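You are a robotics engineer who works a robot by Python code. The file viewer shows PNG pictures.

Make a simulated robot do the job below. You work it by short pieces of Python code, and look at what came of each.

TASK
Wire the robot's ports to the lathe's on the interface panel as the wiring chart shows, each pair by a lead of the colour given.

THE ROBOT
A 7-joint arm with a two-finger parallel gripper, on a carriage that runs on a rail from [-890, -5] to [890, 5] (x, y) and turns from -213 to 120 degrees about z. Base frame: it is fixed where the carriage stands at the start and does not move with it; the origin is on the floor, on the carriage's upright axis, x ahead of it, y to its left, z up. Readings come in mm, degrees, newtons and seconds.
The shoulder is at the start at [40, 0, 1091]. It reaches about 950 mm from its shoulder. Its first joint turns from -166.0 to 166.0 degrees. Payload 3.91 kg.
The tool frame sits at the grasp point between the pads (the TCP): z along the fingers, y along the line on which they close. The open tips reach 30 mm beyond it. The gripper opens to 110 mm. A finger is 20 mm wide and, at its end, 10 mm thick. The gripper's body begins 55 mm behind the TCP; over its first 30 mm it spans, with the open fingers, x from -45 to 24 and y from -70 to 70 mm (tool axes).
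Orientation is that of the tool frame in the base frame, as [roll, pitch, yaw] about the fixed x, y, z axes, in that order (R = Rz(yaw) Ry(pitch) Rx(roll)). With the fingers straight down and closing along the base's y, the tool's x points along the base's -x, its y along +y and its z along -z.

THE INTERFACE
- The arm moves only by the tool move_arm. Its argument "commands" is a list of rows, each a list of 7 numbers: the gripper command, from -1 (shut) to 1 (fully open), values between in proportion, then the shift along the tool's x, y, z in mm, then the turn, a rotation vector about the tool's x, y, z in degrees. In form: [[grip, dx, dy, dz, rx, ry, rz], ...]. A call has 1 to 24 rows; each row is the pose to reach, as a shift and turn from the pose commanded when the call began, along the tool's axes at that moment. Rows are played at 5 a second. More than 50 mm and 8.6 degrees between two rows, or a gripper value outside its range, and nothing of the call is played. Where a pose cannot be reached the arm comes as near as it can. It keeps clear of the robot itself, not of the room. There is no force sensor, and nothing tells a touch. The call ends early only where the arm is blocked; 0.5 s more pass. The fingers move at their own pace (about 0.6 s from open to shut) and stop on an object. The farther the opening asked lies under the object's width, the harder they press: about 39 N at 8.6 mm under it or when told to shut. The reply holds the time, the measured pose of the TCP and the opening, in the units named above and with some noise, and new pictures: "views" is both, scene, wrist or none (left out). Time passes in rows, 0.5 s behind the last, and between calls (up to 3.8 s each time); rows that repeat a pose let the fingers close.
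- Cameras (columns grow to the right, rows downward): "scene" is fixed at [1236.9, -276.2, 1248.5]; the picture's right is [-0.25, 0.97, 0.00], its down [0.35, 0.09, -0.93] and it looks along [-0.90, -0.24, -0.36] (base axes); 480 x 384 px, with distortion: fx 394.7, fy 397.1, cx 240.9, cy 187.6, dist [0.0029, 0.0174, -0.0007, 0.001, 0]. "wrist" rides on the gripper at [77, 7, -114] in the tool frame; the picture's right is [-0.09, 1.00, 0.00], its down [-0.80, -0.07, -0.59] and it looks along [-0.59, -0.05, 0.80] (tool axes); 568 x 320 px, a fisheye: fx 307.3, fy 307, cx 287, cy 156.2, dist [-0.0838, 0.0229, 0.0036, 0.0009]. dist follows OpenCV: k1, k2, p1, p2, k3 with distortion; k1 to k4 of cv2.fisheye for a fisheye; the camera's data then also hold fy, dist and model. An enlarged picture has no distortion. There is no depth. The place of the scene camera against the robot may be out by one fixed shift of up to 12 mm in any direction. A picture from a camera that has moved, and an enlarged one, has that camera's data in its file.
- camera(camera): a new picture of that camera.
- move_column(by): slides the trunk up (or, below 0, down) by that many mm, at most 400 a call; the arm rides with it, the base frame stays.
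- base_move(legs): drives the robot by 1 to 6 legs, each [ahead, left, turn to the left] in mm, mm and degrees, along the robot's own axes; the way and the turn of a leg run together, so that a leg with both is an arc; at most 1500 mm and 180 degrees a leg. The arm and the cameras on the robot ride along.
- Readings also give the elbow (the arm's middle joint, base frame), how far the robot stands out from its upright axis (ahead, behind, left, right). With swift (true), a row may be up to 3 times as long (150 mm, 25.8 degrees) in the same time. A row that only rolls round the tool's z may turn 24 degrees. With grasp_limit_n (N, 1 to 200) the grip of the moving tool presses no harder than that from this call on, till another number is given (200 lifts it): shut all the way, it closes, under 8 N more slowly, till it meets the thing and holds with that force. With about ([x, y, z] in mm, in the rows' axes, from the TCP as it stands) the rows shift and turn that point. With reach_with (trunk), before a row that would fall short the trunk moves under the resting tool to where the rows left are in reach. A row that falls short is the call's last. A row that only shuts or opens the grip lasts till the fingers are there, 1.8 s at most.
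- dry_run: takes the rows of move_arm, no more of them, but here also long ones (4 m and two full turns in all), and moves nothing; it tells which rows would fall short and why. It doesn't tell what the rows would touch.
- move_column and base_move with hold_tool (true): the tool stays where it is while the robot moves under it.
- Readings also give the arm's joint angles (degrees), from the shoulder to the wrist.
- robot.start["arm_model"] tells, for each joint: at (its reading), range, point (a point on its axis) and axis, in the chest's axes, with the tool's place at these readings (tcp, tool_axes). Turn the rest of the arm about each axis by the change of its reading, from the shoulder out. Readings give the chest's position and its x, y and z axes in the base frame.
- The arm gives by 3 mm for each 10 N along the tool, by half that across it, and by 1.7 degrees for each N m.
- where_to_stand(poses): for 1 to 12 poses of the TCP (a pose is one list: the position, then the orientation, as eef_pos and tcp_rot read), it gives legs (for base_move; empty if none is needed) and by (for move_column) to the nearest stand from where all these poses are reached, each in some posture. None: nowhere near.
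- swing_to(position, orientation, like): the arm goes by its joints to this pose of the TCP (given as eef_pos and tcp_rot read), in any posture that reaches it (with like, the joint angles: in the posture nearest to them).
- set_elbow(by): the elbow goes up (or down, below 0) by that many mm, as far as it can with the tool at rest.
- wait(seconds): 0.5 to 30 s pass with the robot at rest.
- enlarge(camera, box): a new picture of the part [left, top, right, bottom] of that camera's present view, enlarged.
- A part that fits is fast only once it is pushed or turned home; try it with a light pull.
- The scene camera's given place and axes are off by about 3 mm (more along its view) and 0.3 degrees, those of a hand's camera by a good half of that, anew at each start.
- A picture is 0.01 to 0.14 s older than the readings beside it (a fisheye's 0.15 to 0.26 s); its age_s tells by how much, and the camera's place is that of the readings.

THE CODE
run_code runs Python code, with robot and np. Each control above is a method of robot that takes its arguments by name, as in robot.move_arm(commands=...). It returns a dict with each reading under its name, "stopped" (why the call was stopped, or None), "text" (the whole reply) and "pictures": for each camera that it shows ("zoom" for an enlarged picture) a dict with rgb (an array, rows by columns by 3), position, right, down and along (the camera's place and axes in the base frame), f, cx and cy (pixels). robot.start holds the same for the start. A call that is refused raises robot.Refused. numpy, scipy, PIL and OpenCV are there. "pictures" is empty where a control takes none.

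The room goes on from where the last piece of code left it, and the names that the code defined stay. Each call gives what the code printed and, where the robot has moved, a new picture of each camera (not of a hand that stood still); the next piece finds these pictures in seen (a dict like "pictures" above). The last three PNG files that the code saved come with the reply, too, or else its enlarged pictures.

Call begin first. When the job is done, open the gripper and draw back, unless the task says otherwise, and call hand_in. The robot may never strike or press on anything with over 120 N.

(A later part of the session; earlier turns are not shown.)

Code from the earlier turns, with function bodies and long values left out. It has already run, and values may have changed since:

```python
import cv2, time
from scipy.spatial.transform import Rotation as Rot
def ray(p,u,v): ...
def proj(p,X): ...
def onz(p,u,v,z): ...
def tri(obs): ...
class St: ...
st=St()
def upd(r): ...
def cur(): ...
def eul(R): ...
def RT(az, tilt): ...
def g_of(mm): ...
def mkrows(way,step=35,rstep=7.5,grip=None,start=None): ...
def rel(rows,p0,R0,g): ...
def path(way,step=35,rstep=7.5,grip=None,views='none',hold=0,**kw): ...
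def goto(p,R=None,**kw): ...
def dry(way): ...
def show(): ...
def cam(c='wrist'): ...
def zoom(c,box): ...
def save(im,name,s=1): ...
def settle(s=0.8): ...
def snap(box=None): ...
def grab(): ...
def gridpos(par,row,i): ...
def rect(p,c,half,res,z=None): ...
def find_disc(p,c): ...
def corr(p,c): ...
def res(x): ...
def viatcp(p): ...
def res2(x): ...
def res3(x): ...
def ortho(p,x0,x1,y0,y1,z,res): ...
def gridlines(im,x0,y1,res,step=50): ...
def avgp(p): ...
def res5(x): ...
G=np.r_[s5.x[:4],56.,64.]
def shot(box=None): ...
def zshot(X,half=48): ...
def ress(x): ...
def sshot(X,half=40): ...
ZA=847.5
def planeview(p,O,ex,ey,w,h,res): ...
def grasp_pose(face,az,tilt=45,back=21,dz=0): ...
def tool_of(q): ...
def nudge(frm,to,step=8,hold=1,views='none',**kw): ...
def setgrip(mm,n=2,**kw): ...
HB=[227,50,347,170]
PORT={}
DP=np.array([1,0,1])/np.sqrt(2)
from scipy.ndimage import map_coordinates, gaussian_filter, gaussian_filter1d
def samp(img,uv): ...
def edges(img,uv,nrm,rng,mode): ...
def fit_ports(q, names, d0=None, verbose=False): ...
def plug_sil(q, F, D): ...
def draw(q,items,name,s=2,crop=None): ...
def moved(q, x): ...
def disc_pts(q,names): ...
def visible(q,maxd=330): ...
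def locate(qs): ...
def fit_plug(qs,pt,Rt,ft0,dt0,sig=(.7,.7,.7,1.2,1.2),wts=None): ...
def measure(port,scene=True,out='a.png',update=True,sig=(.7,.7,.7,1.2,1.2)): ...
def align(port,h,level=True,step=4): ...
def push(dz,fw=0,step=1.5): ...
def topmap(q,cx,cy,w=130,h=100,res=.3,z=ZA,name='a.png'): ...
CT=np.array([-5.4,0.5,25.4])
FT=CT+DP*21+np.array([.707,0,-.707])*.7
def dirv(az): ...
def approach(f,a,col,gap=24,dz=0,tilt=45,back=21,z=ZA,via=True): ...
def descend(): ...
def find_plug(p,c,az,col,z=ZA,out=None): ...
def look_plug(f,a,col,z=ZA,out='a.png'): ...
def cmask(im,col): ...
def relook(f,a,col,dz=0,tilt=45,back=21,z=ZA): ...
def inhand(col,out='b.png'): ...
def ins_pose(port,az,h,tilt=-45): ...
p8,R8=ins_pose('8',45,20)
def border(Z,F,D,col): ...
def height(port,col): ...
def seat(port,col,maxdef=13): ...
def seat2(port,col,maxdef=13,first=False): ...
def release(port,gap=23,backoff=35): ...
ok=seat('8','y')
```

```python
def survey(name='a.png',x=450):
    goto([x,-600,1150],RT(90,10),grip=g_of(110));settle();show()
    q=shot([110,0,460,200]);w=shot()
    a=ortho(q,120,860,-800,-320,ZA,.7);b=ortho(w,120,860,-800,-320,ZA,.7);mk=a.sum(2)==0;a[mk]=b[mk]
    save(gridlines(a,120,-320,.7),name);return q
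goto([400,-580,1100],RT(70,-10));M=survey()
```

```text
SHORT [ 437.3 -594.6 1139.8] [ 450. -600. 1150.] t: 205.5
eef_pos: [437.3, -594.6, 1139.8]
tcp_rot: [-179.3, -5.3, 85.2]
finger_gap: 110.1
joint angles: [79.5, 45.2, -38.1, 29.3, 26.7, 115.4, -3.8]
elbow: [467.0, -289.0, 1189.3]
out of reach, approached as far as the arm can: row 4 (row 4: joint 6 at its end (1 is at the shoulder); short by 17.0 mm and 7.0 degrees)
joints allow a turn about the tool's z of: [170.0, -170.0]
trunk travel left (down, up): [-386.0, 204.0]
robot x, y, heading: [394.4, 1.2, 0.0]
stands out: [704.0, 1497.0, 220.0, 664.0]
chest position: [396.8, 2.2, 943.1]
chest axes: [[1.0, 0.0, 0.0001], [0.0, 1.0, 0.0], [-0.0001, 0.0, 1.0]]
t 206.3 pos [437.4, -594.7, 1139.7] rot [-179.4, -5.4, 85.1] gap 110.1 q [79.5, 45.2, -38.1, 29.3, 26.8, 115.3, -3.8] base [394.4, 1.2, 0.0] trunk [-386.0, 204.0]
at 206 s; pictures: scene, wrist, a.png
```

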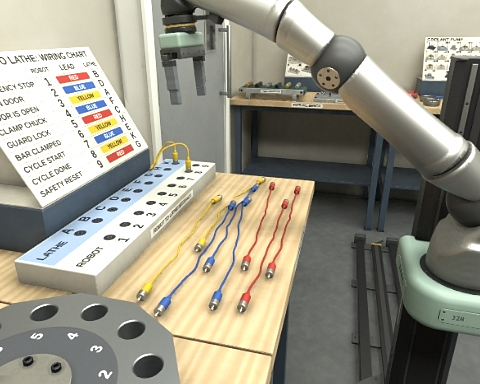

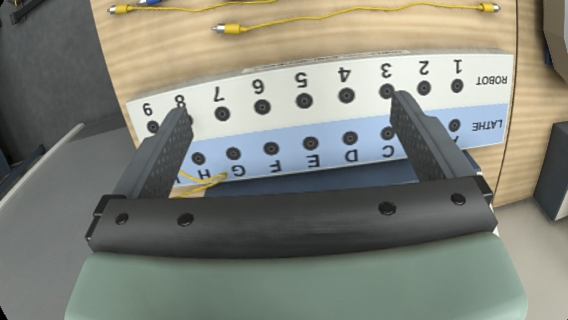

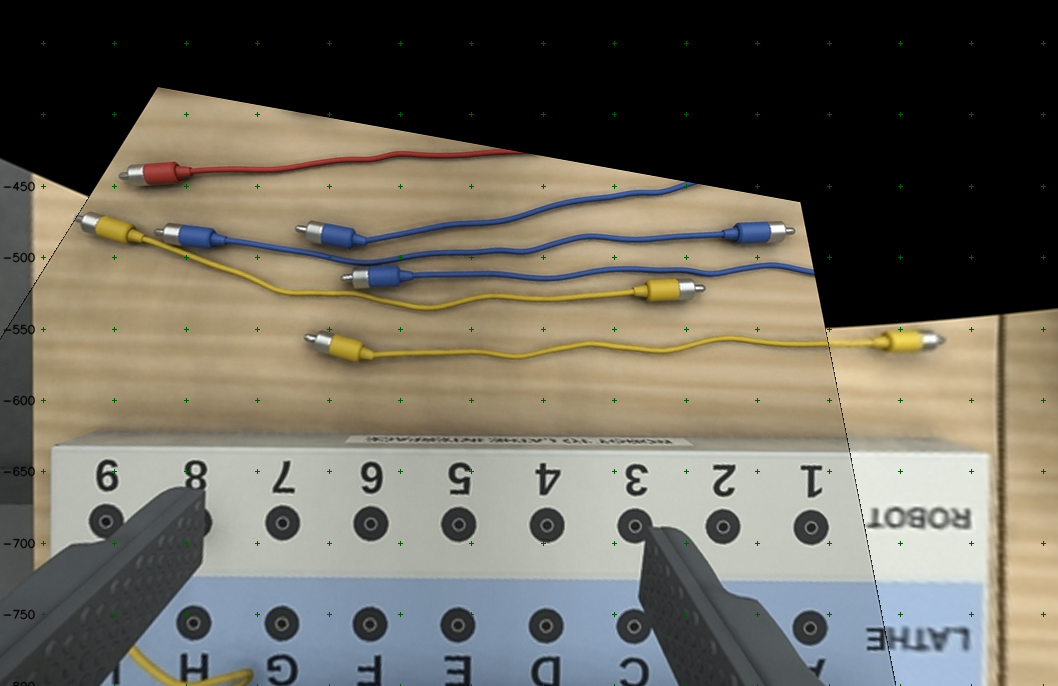

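```python
def boxpts(x,y,z,s=5):
    g=[np.linspace(a,b,max(2,int(abs(b-a)/s)+1)) for a,b in(x,y,z)];return np.stack(np.meshgrid(*g),-1).reshape(-1,3)
def gpts(gap):
    P=[]
    for s in(-1,1):
        P+=[boxpts((-10,10),(s*gap/2,s*(gap/2+10)),(2,30)),boxpts((-10,10),(s*gap/2,s*(gap/2+14)),(-55,2))]
    P+=[boxpts((-24,24),(-56,56),(-110,-55),8),boxpts((-45,-24),(-27,27),(-102,-60)),boxpts((-36,36),(-36,36),(-170,-110),12)]
    c=np.array([85,7,-127.]);P.append(c+boxpts((-13,13),(-14,14),(-13,13))@Rot.from_euler('y',-36,degrees=True).as_matrix().T)
    return np.concatenate(P)
def clear(p,R,gap=24):
    W=p+gpts(gap)@R.T;out={}
    def dist(lo,hi,W):
        d=np.maximum(np.array(lo)-W,W-np.array(hi));return round(float((np.linalg.norm(np.maximum(d,0),axis=1)+np.minimum(d.max(1),0)).min()),1)
    W2=W.copy();W2[:,1]-=G[3]*(W[:,0]-441)
    out['panel']=dist([165,-790,0],[792,-624.5,885.2],W2);out['stand']=dist([250,-1000,0],[800,-808,960],W)
    ds={n:round(float(np.hypot(np.maximum(np.hypot(*(W[:,:2]-PORT[n][:2]).T)-7.5,0),np.maximum(W[:,2]-928,0)).min()),1) for n in st.full}
    out['plugs']={n:d for n,d in ds.items() if d<25};return out
f,a,w=find_plug(M,[362,-563],163,'y');print(f,a,w)
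p,R=grasp_pose(f,a);print(clear(p,R));print(dry([(np.array([420,-560,1040]),RT(130,10)),(p+[0,0,100],R),(p,R)]))
for az in (30,45,60,75,90,120): print(az,clear(*ins_pose('H',az,0),23))
```

```text
[ 341.9  -556.74  847.5 ] 162.9674543142881 0.57973304715471
{'panel': 6.0, 'stand': 159.2, 'plugs': {}}
every row is in reach
30 {'panel': 11.9, 'stand': 49.8, 'plugs': {'8': 22.0}}
45 {'panel': 11.9, 'stand': 51.6, 'plugs': {'8': 12.9}}
60 {'panel': 11.9, 'stand': 54.8, 'plugs': {'8': 9.0}}
75 {'panel': 11.9, 'stand': 59.1, 'plugs': {'8': 12.6}}
90 {'panel': 11.9, 'stand': 64.4, 'plugs': {'8': 16.1}}
120 {'panel': 11.9, 'stand': 54.7, 'plugs': {'K': 15.1, '8': 9.1}}
at 206 s; pictures: scene, wrist
```

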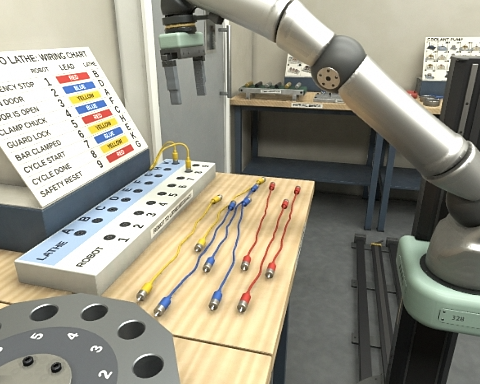

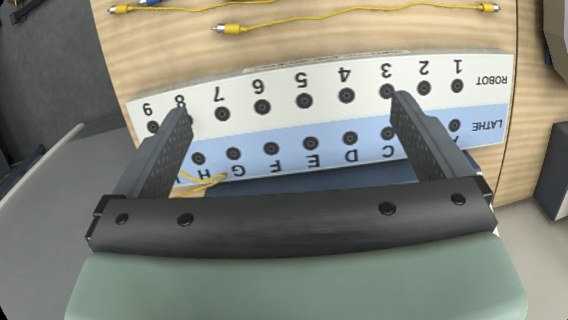

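```python
def grasp(f,a,col,dz=0,tilt=45,back=21,z=ZA):
    descend()
    f,a=relook(f,a,col,dz,tilt,back,z);Q,f,a,p,R=st.gp;e=tool_of(Q)[0]-p
    if np.hypot(*e[:2])>1.0 or e[2]>1.2:
        nudge(tool_of(Q),(p+[0,0,e[2]*.4],R),step=4);settle(.5);f,a=relook(f,a,col,dz,tilt,back,z)
    setgrip(0,n=4);g=st.r['finger_gap'];assert 12.5<g<14.6,('gap',g)
    p,R=cur();goto(p+[0,0,12],R,step=6);goto(p+[0,0,45],R);settle(.5);inhand(col)
goto([420,-560,1040],RT(130,10));show()
f,a=approach(f,a,'y',gap=24);grasp(f,a,'y');show()
```

```text
t 208.1 pos [419.5, -560.4, 1040.8] rot [-179.9, -9.7, 130.4] gap 110.1 q [69.9, 33.9, -33.8, 66.6, 10.4, 90.6, -50.8] base [394.4, 1.2, 0.0] trunk [-386.0, 204.0]
plug [ 341.88 -558.49  847.5 ] az 163.4 w 0.89 err [ 0.9  -0.21  9.3 ]
at grasp err [-0.44  0.56 -1.87]
plug [ 341.15 -558.4   847.5 ] az 164.2 w 0.87 err [ 0.14 -0.01 -1.87]
inhand s 0.4 fit [ 0.55 -0.33 -0.31  0.19 -1.68] gap 13.6
t 217.6 pos [376.5, -570.5, 911.7] rot [-179.3, -45.1, 163.5] gap 13.6 q [61.8, 46.6, -34.9, 77.1, -19.1, 76.2, -67.2] base [394.4, 1.2, 0.0] trunk [-386.0, 204.0]
at 218 s; pictures: scene, wrist, a.png, b.png
```

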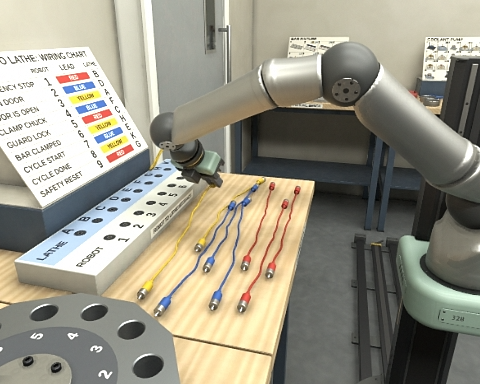

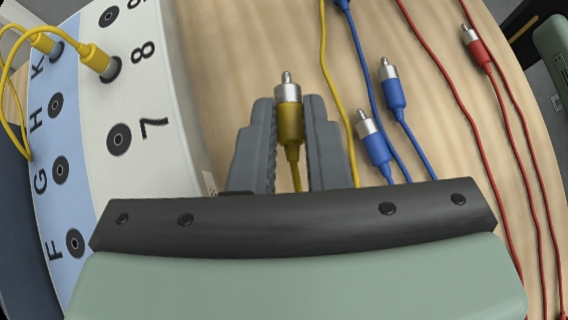

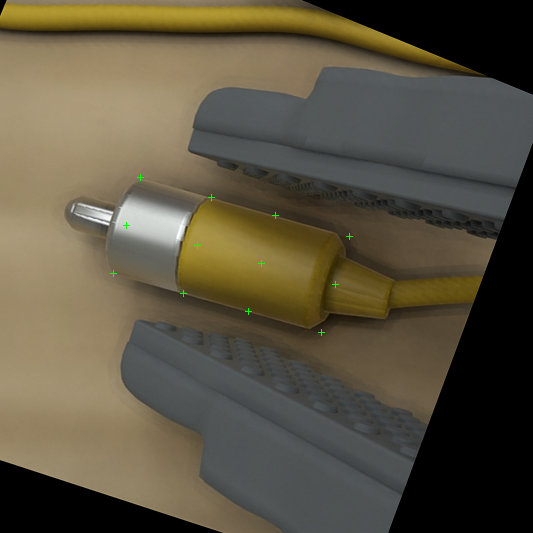

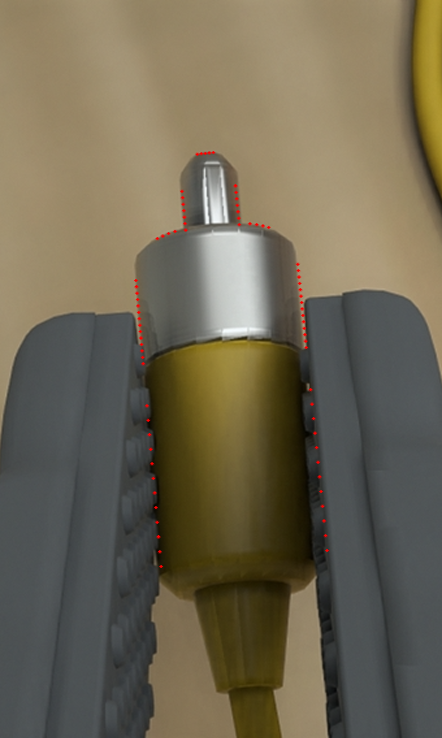

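```python
path([([300,-585,950],RT(170,40)),([160,-590,1000],RT(165,15))],step=15,rstep=4);settle(.5);show()
save(sshot([400,-600,900],75),'a.png',1.5)
```

```text
t 221.7 pos [159.9, -588.2, 1001.9] rot [179.8, -15.2, 164.9] gap 13.6 q [99.2, 43.7, -24.1, 53.9, 1.5, 81.9, -101.6] base [394.4, 1.2, 0.0] trunk [-386.0, 204.0]
at 222 s; pictures: scene, wrist, a.png
```

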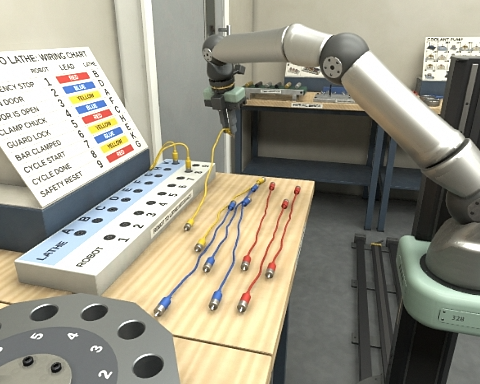

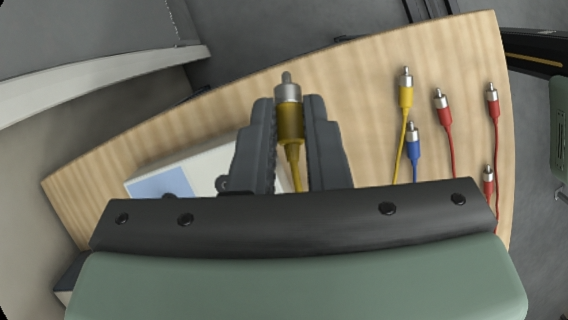

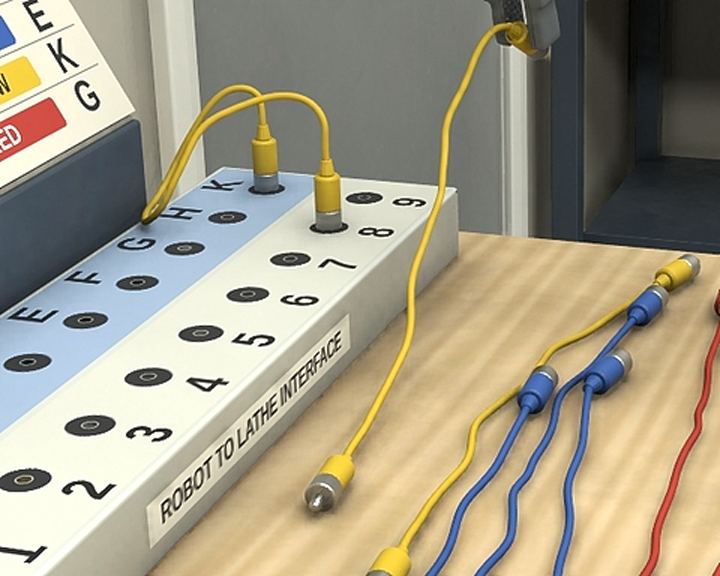

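```python
def at(xy,h,az,tilt=-45):
    R=RT(az,tilt);return np.array([xy[0],xy[1],G[2]+h])-R@st.ft,R
path([at((220,-590),130,140,-25),at((320,-650),120,110),at((335,-725),70,90)],step=15,rstep=4);settle(.5)
save(sshot([370,-660,920],65),'a.png',1.5)
path([at((320,-730),24,68)],step=10,rstep=3);settle(.5)
save(sshot([370,-660,920],65),'b.png',1.5)
```

```text
at 231 s; pictures: scene, wrist, a.png, b.png
```

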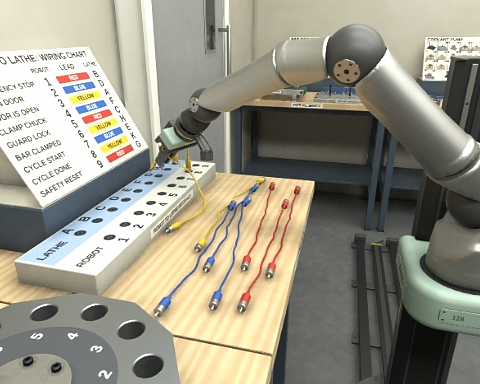

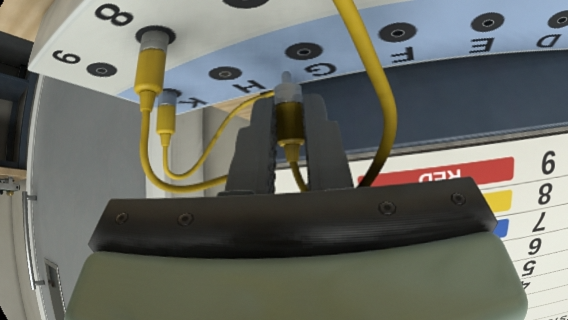

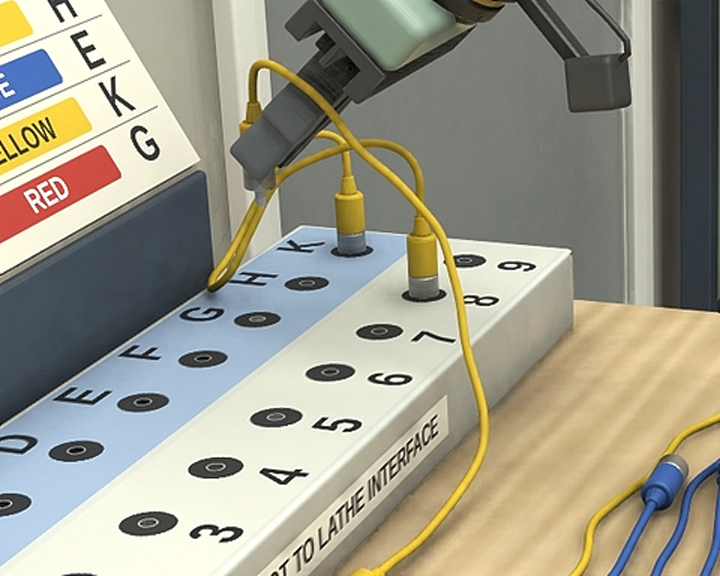

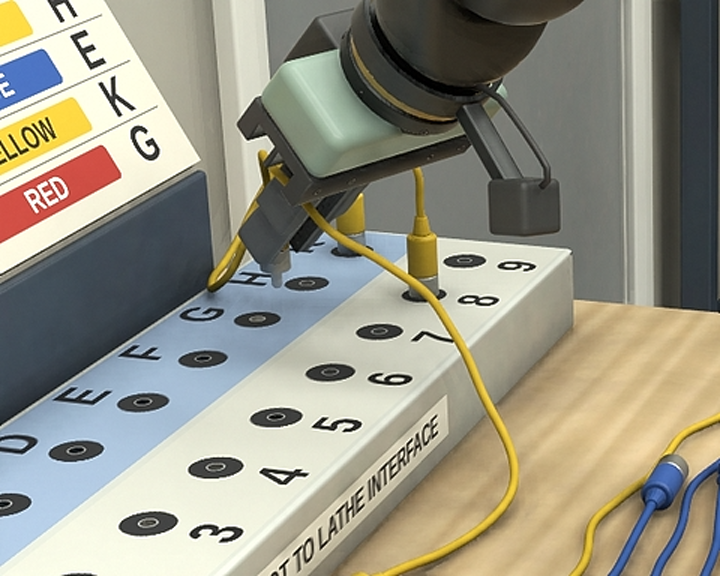

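```python
path([ins_pose('H',62,22)],step=6,rstep=2);settle(.6)
m=measure('H',sig=(1.5,.7,.7,2,1.5))
save(sshot([320,-680,920],55),'c.png',1.5)
```

```text
H camfix [-1.32  0.47 -0.6  -0.03  0.1  -0.01] {'n': 294, 'of': 296, 'rms': 0.18} inhand d [-0.24  0.12  0.18 -0.3   1.23] | tip [-1.43  0.55 12.79] face h 22.6 lean [-0.5   0.03]
at 234 s; pictures: scene, wrist, a.png, c.png
```

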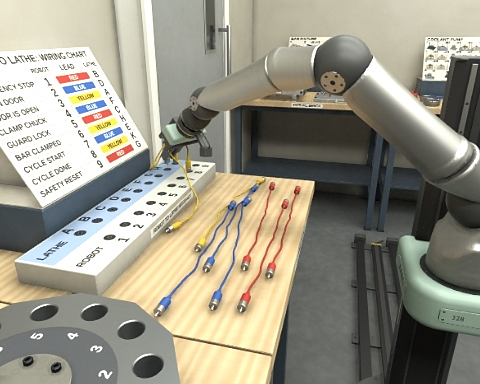

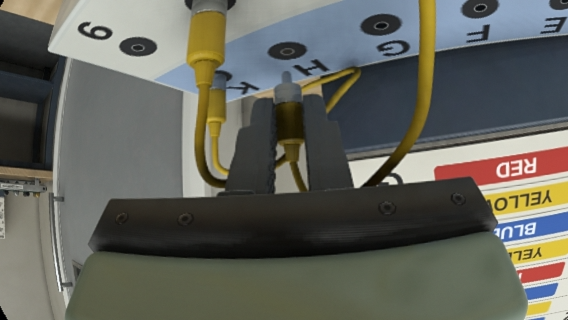

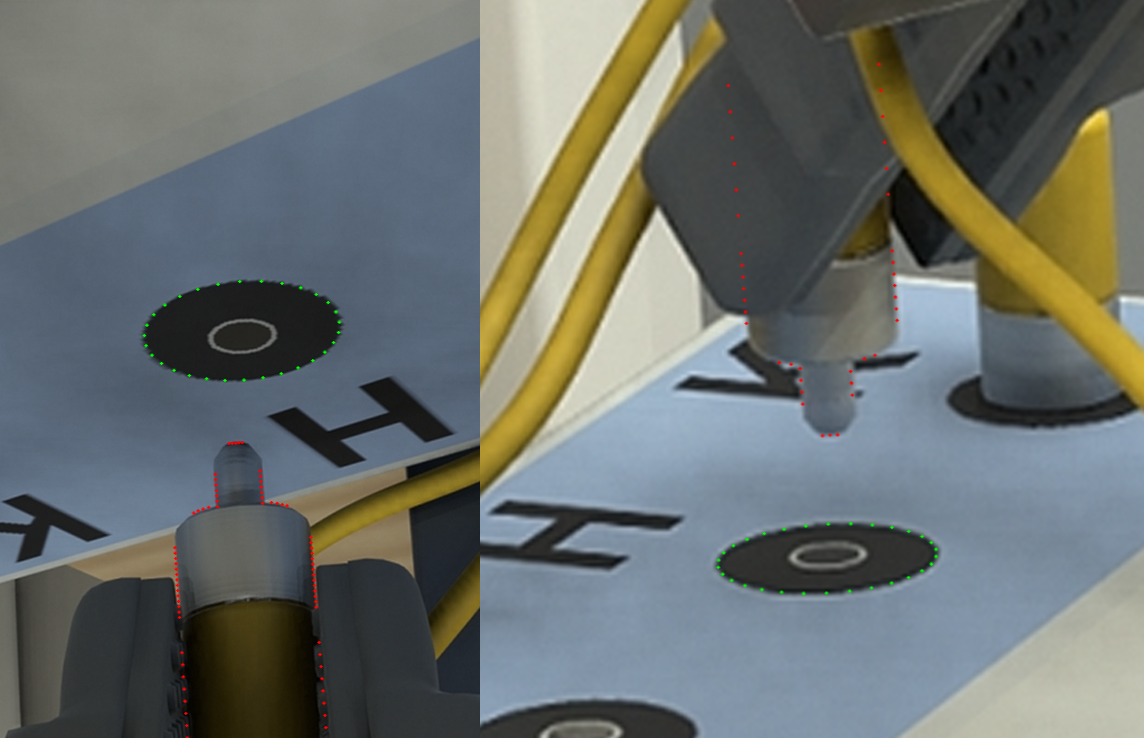

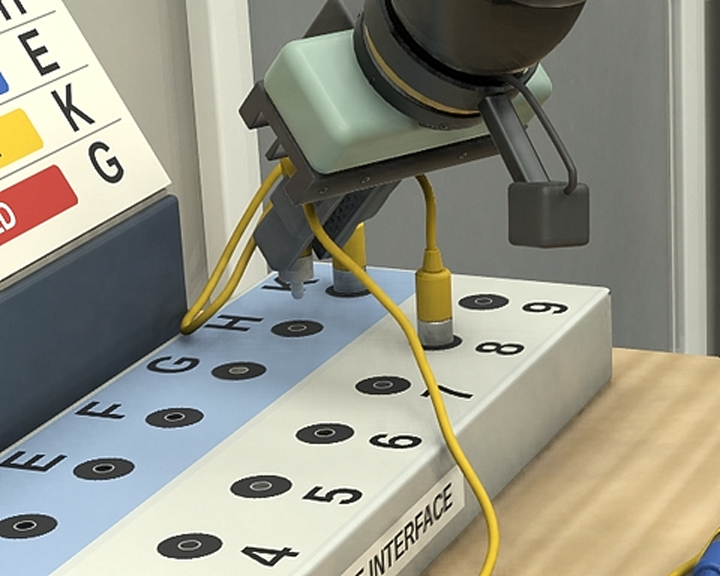

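```python
def insert(port,col,scene=True):
    align(port,12.5);m=measure(port,out='b.png',update=False,scene=scene)
    F=m['pt']+m['Rt']@st.ft-PORT[port]
    if np.hypot(*F[:2])>.7:
        align(port,12.5,level=False);m=measure(port,out='b.png',update=False,scene=scene)
    return seat(port,col)
ok=insert('H','y');print(ok)
if ok:
    save(sshot([320,-680,920],55),'a.png',1.5)
    release('H',backoff=45);save(sshot([370,-660,910],65),'c.png',1.5)
```

```text
H camfix [-0.06  0.4  -0.72 -0.01  0.06 -0.  ] {'n': 317, 'of': 319, 'rms': 0.18} inhand d [ 0.17  0.09 -0.04  0.61 -0.13] | tip [ 0.35 -0.71  2.69] face h 12.5 lean [-0.32  0.64]
H camfix [-0.91  1.15 -0.36 -0.02  0.1   0.01] {'n': 315, 'of': 320, 'rms': 0.19} inhand d [ 0.24  0.1   0.23  1.26 -0.04] | tip [0.23 0.4  2.51] face h 12.3 lean [0.06 1.18]
 cmd 5.5 hand [-0.11 -0.06  7.21] slip 0.00 plug h 7.21
 cmd 2.5 hand [-0.11 -0.06  6.02] slip 0.00 plug h 6.02
 cmd -0.5 hand [-0.12 -0.03  4.9 ] slip 0.00 plug h 4.90
 cmd -3.5 hand [-0.09 -0.08  1.46] slip 0.00 plug h 1.46
 cmd -6.5 hand [-0.09 -0.07  0.08] slip -0.05 plug h 0.03
 cmd -8.5 hand [-0.11 -0.09 -0.  ] slip -0.05 plug h -0.05
 light pull: plug h 0.02
True
at 253 s; pictures: scene, wrist, b.png, a.png, c.png
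```

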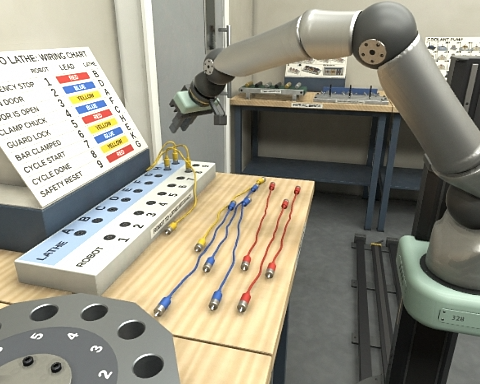

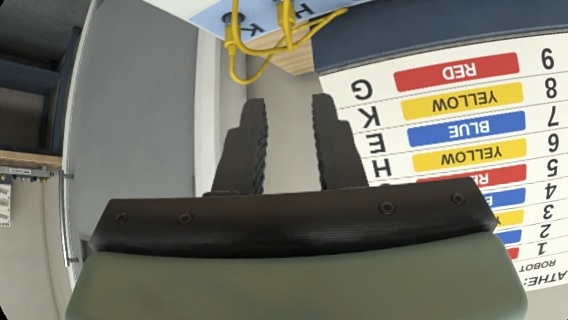

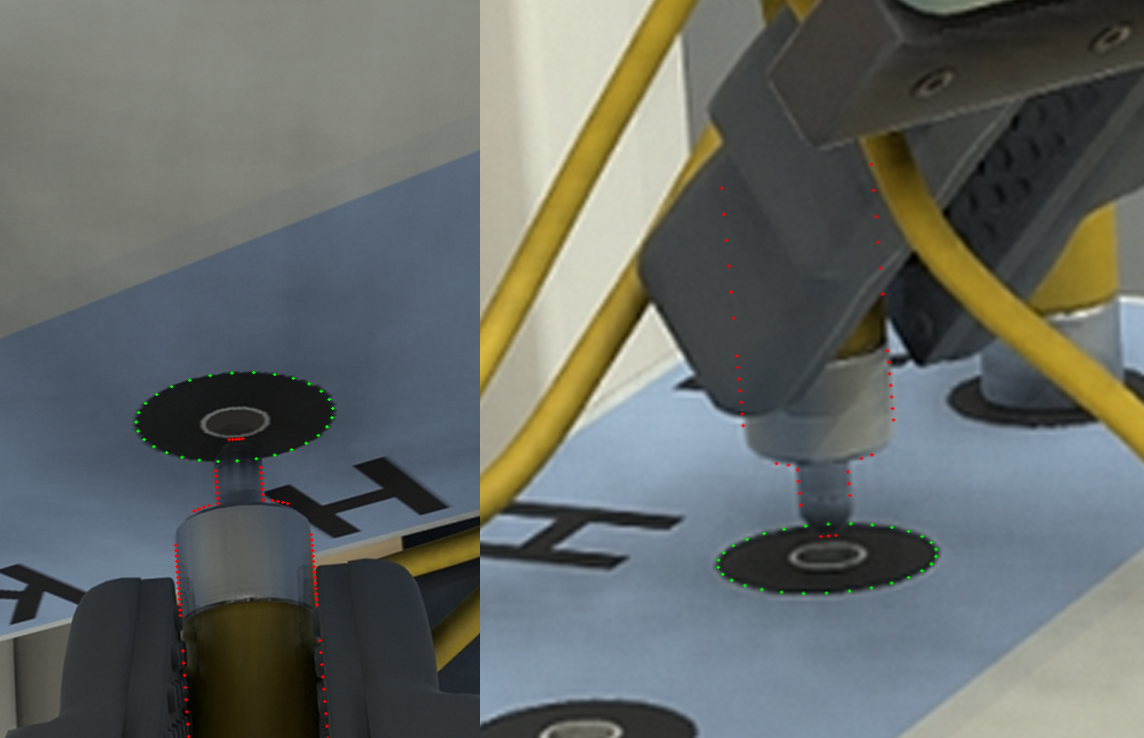

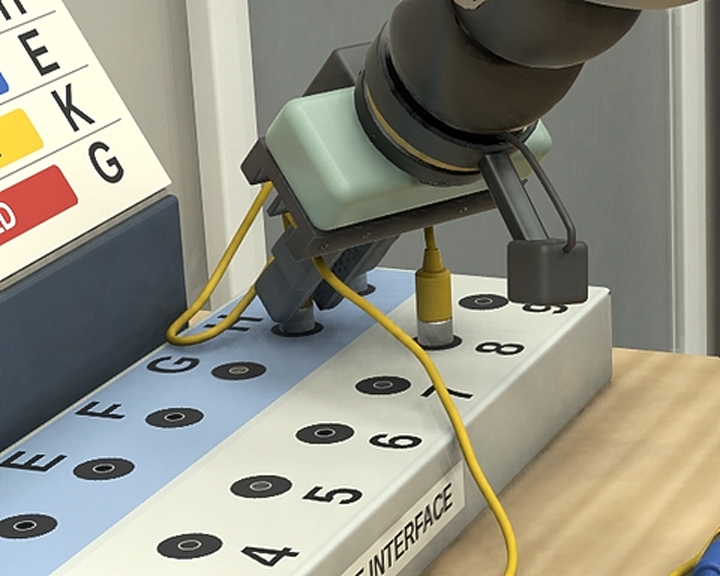

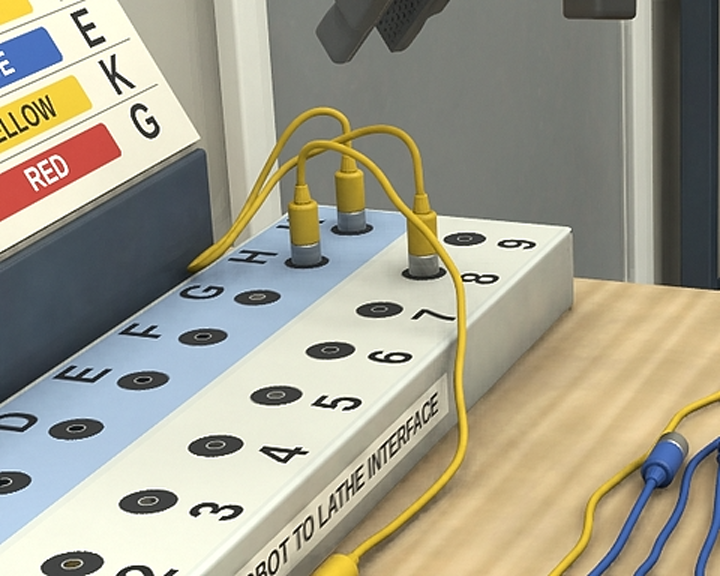

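```python
def over(xy,az=0,h=1040,tilt=40,name='a.png',via=[]):
    R=RT(az,tilt);d=dirv(az)
    path(via+[(np.array([xy[0],xy[1],h])-d*50,R)],grip=g_of(110));settle(.6)
    Q=shot([180,0,400,200]);topmap(Q,xy[0],xy[1],name=name);return Q
Q=over([520,-590],0,via=[([400,-600,1060],RT(40,0))]);show()
```

```text
t 257.1 pos [469.2, -592.3, 1041.8] rot [179.8, -40.4, 0.0] gap 110.1 q [73.2, 40.6, -47.7, 68.9, 65.0, 101.0, 63.7] base [394.4, 1.2, 0.0] trunk [-386.0, 204.0]
at 257 s; pictures: scene, wrist, a.png
```

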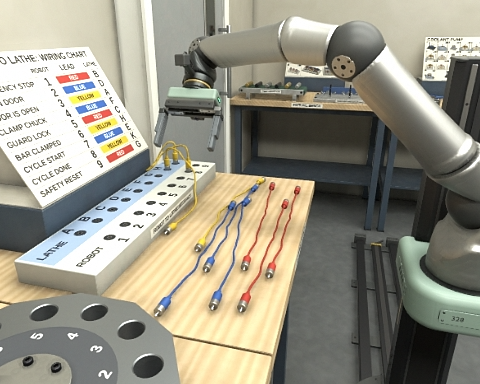

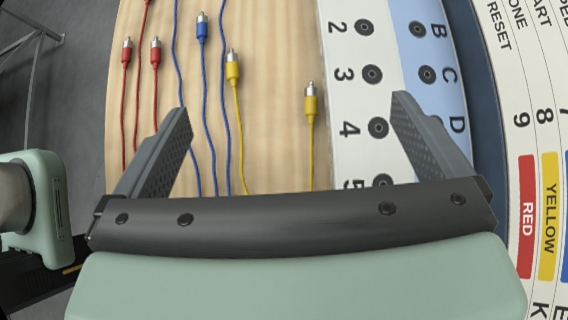

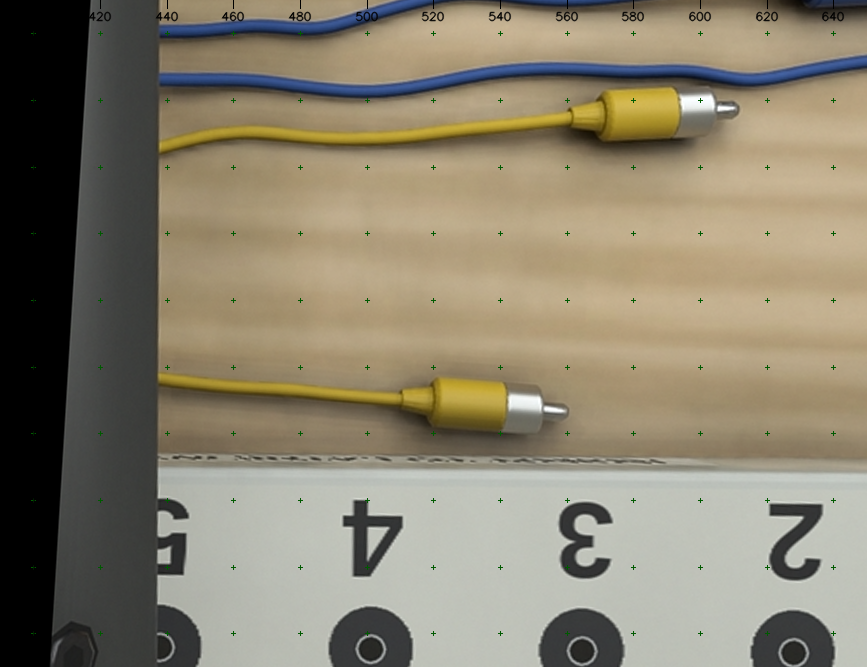

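```python
def fixed_shot(box):
    W=shot();Z=shot(box);x,info,E=locate([W]);print('fix',x[:6],info);return moved(Z,x)
Rp=Rot.from_euler('x',-8,degrees=True).as_matrix()@RT(0,0)
tipc=np.array([0,.5,30.]);tgt=np.array([497,-607.8,843.0]);pp=tgt-Rp@tipc
print(clear(pp,Rp,8.5),dry([(pp+[0,0,80],Rp),(pp,Rp)]))
goto(pp+[0,6,90],Rp,grip=g_of(8.5));goto(pp+[0,1,52],Rp);settle(.6);show()
Z=fixed_shot([217,0,357,140]);print(find_plug(Z,[531,-611],-3,'y',out='a.png'));print(tool_of(Z)[0]-pp)
nudge(tool_of(Z),(pp+[0,0,12],Rp),step=6);settle(.6)
Z=fixed_shot([217,30,357,170]);save(Z,'b.png');print(tool_of(Z)[0]-pp)
save(sshot([510,-610,860],32),'c.png',1.5)
```

```text
{'panel': 3.5, 'stand': 157.1, 'plugs': {}} every row is in reach
t 260.3 pos [496.5, -600.9, 925.1] rot [172.1, -0.1, -0.1] gap 7.8 q [47.8, 46.7, -61.7, 81.9, 44.6, 68.5, 67.2] base [394.4, 1.2, 0.0] trunk [-386.0, 204.0]
fix [ 0.28 -0.73 -0.57  0.06  0.17  0.04] {'n': 312, 'of': 312, 'rms': 0.11}
(array([ 551.94, -612.32,  847.5 ]), np.float64(-4.894719277803966), np.float64(0.8967773264270539))
[-0.06  1.22 51.99]
fix [ 0.92 -0.31 -0.51  0.09  0.18 -0.03] {'n': 265, 'of': 265, 'rms': 0.14}
[ 1.01  0.14 12.6 ]
at 263 s; pictures: scene, wrist, a.png, b.png, c.png
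```

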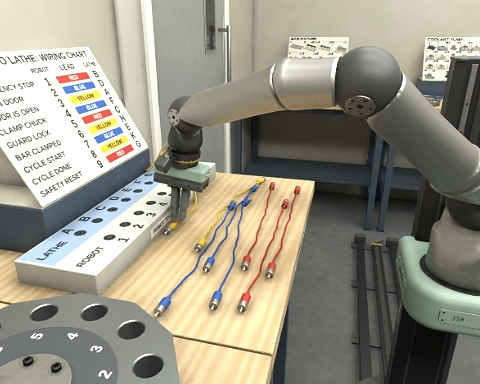

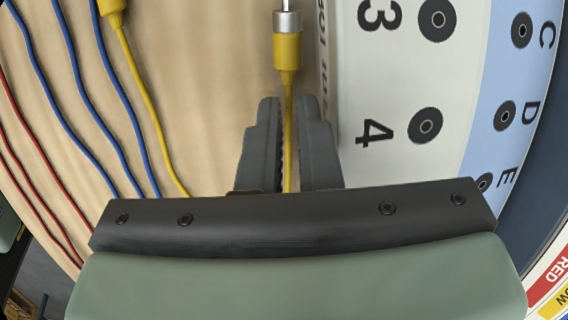

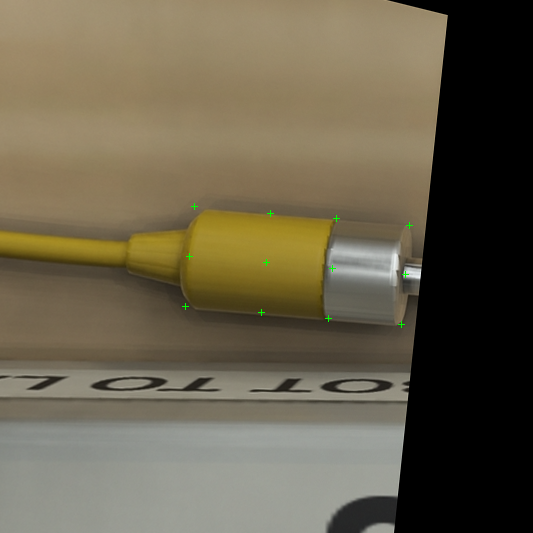

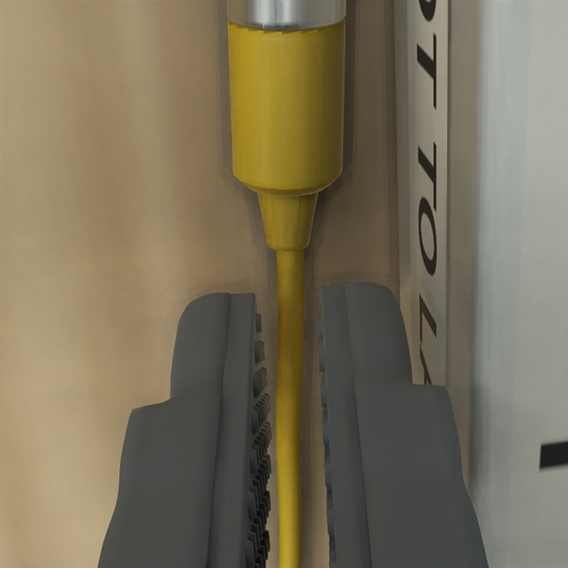

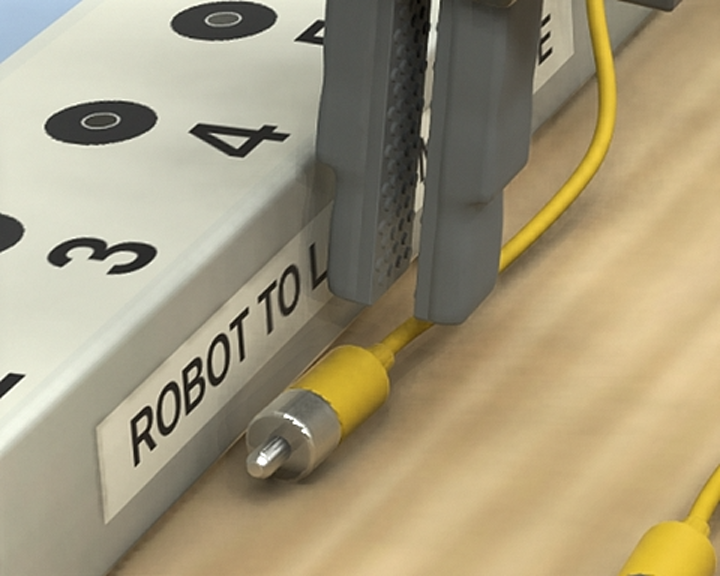

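```python
nudge(tool_of(Z),(pp+[0,0,.3],Rp),step=3);settle(.5)
setgrip(0,n=7,grasp_limit_n=10);show()
p,R=cur();path([(p+[0,8,2],R),(p+[-15,40,2],R),(p+[-45,42,1],R)],step=5);settle(.5)
save(shot([207,0,367,160]),'b.png');save(sshot([480,-590,860],40),'c.png',1.5)
```

```text
t 266.3 pos [495.7, -603.9, 872.9] rot [171.6, -0.1, -0.1] gap 3.3 q [48.7, 49.3, -58.6, 85.7, 47.5, 62.3, 64.8] base [394.4, 1.2, 0.0] trunk [-386.0, 204.0]
at 271 s; pictures: scene, wrist, b.png, c.png
```

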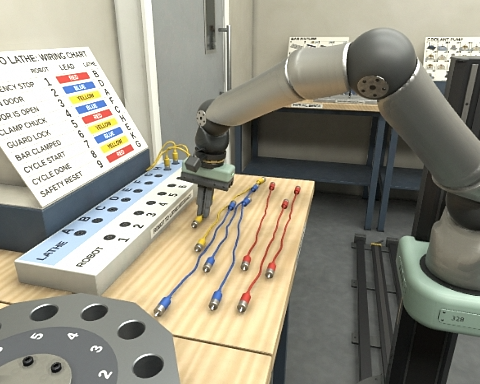

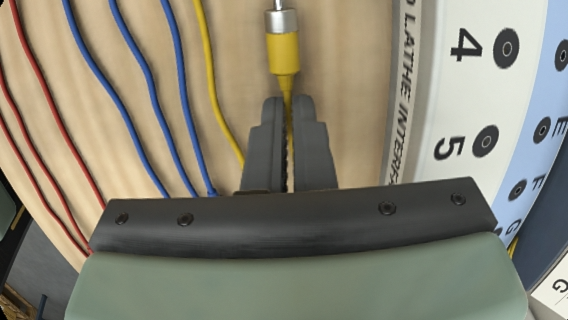

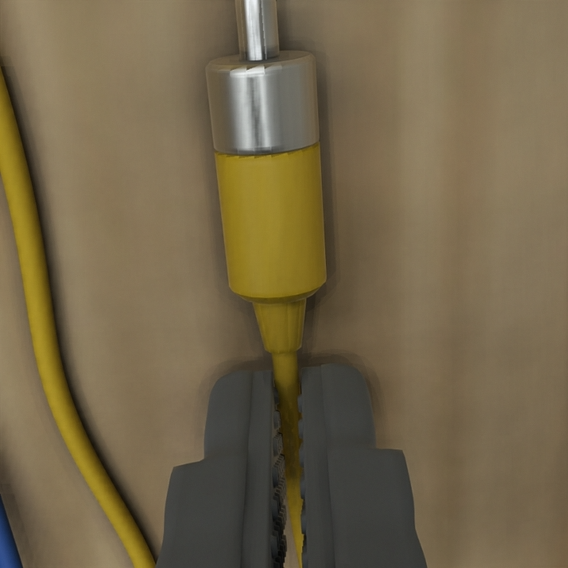

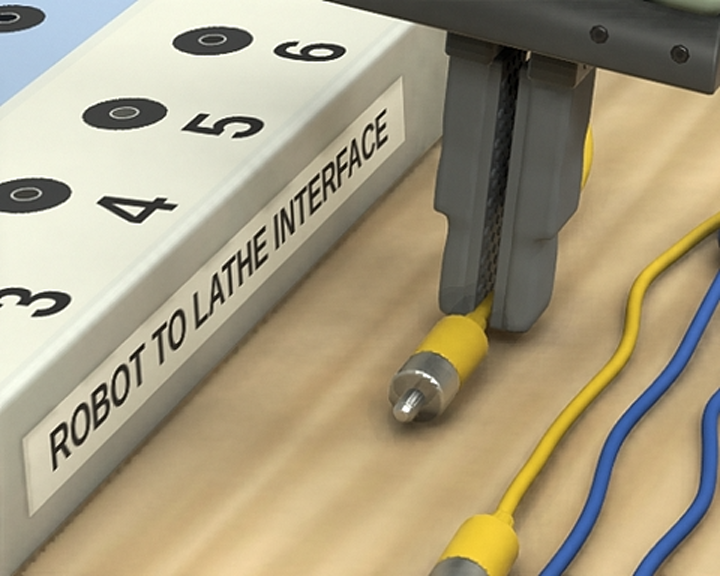

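```python
setgrip(16,n=3,grasp_limit_n=200);p,R=cur();goto(p+[0,0,70],R,step=15);settle(1)
Q=over([490,-570],0,h=990,tilt=45)
r=find_plug(Q,[486,-566],0,'y');print(r)
```

```text
(array([ 509.4 , -565.54,  847.5 ]), np.float64(-0.5996403635496415), np.float64(0.7948857354535039))
at 276 s; pictures: scene, wrist, a.png
```

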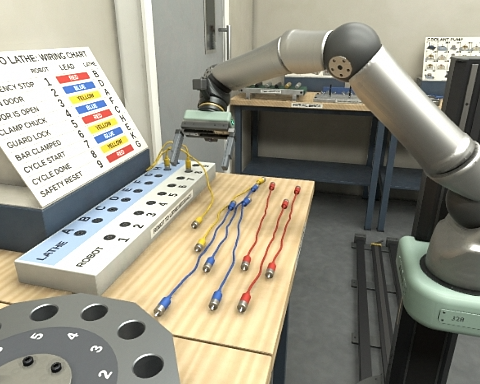

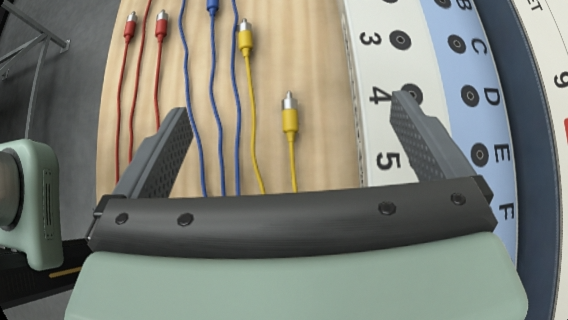

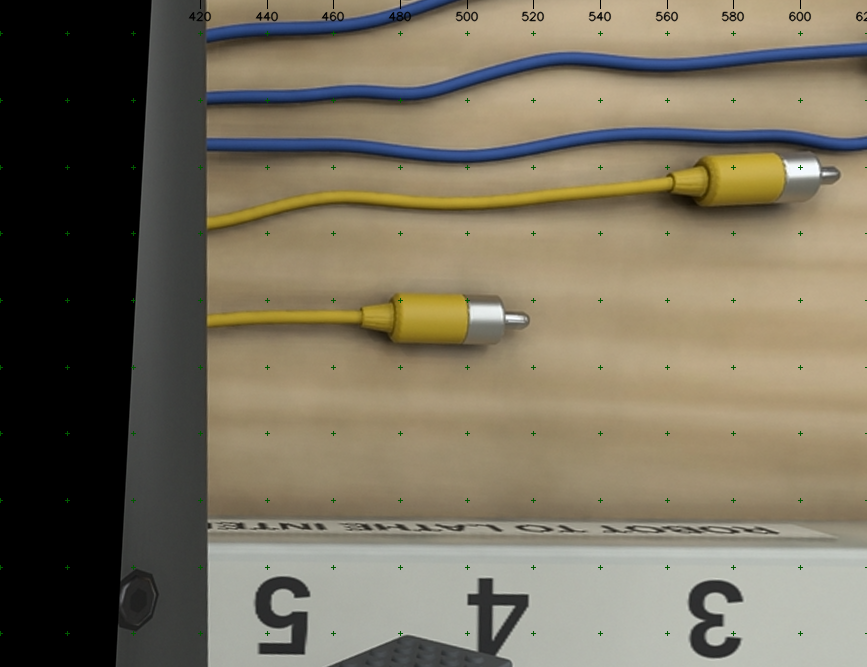

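```python
def grasp_pose(face,az,tilt=45,back=21,dz=0):
    R=RT(az,tilt);C=np.array(face)-dirv(az)*back+[0,0,dz+.4];return C-R@CT,R
f,a=approach(r[0],r[1],'y',gap=24,via=False);grasp(f,a,'y');show()
for az in(-45,-30,-15,0):
    pp,Rp=ins_pose('6',az,0);print(az,clear(pp,Rp),dry([at((450,-590),80,az/2,0),ins_pose('6',az,40),(pp,Rp)]))
```

```text
plug [ 509.24 -566.38  847.5 ] az -1.0 w 0.90 err [0.45 0.01 8.02]
at grasp err [ 0.92 -0.53 -0.07]
plug [ 509.54 -566.19  847.5 ] az -0.8 w 0.88 err [ 0.63 -0.57 -0.07]
inhand s -0.8 fit [ 0.22 -0.15 -0.26  0.16 -0.12] gap 13.4
t 284.3 pos [475.1, -564.4, 915.7] rot [179.8, -45.2, -0.4] gap 13.4 q [72.3, 43.2, -43.5, 87.6, 68.8, 90.5, 48.0] base [394.4, 1.2, 0.0] trunk [-386.0, 204.0]
-45 {'panel': 5.7, 'stand': -10.7, 'plugs': {}} would fall short: row 2, 3 (row 2: joint 6 at its end (1 is at the shoulder); short by 50.0 mm and 22.0 degrees; no clear posture reaches the last pose from here; with reach_with the robot looks for a place from which the rows are in reach)
-30 {'panel': 5.7, 'stand': 24.5, 'plugs': {}} would fall short: row 2, 3 (row 2: joint 6 at its end (1 is at the shoulder); short by 30.0 mm and 13.0 degrees; no clear posture reaches the last pose from here; it does with the tool turned by [-24.0, -11.0, 15.0] degrees about the base axes; with reach_with the robot looks for a place from which the rows are in reach)
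-15 {'panel': 5.7, 'stand': 54.9, 'plugs': {}} every row is in reach
0 {'panel': 5.7, 'stand': 79.6, 'plugs': {}} every row is in reach
at 284 s; pictures: scene, wrist, a.png, b.png
```

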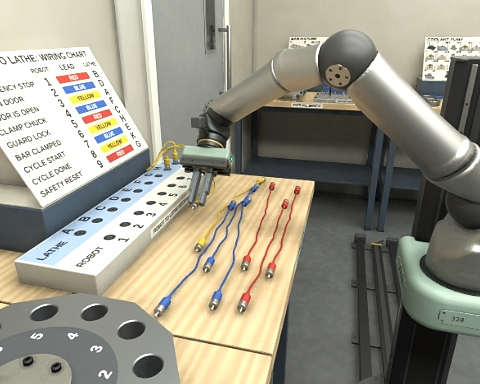

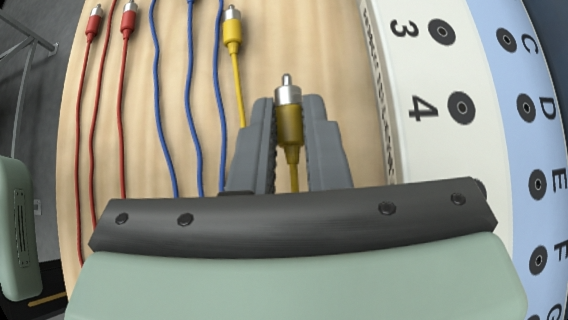

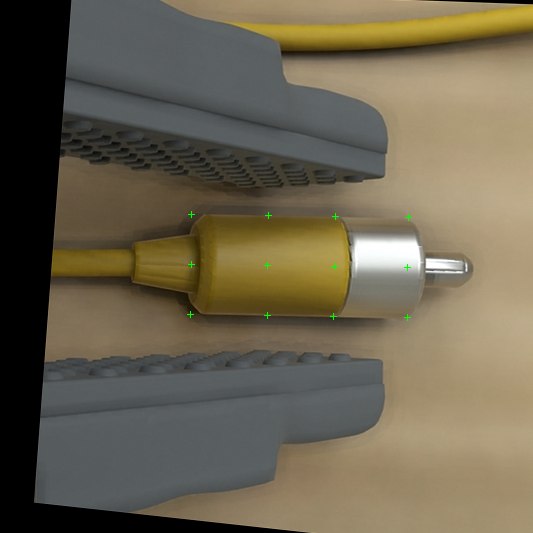

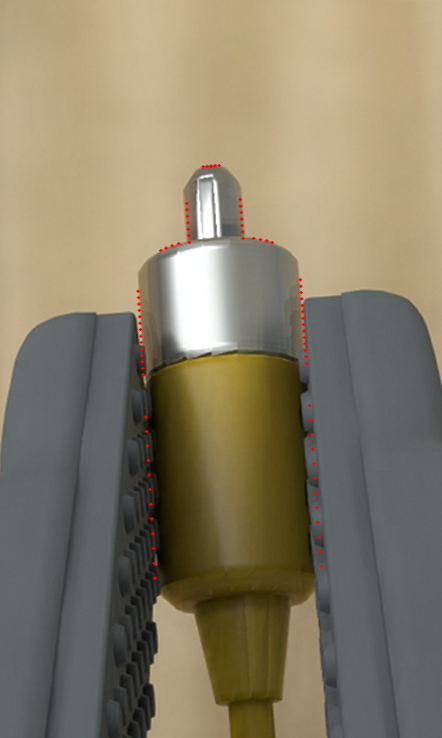

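```python
path([at((460,-570),25,0,0),at((410,-570),25,-5)],step=12,rstep=4);settle(.5)
save(sshot([340,-640,910],60),'b.png',1.5)
path([ins_pose('6',-5,22)],step=8);settle(.6);show()
m=measure('6',sig=(1.,.7,.7,1.5,1.5))
save(sshot([340,-640,910],60),'c.png',1.5)
```

```text
t 294.2 pos [405.7, -675.9, 940.7] rot [-179.4, 45.0, -4.8] gap 13.4 q [60.0, 71.3, -73.6, 43.7, 20.7, 87.7, 83.3] base [394.4, 1.2, 0.0] trunk [-386.0, 204.0]
6 camfix [-0.37  1.28 -0.98  0.01  0.24  0.07] {'n': 342, 'of': 363, 'rms': 0.29} inhand d [-0.32  0.05  0.09  0.69 -0.27] | tip [-1.54  0.19 11.57] face h 21.4 lean [0.65 0.71]
at 294 s; pictures: scene, wrist, b.png, a.png, c.png
```

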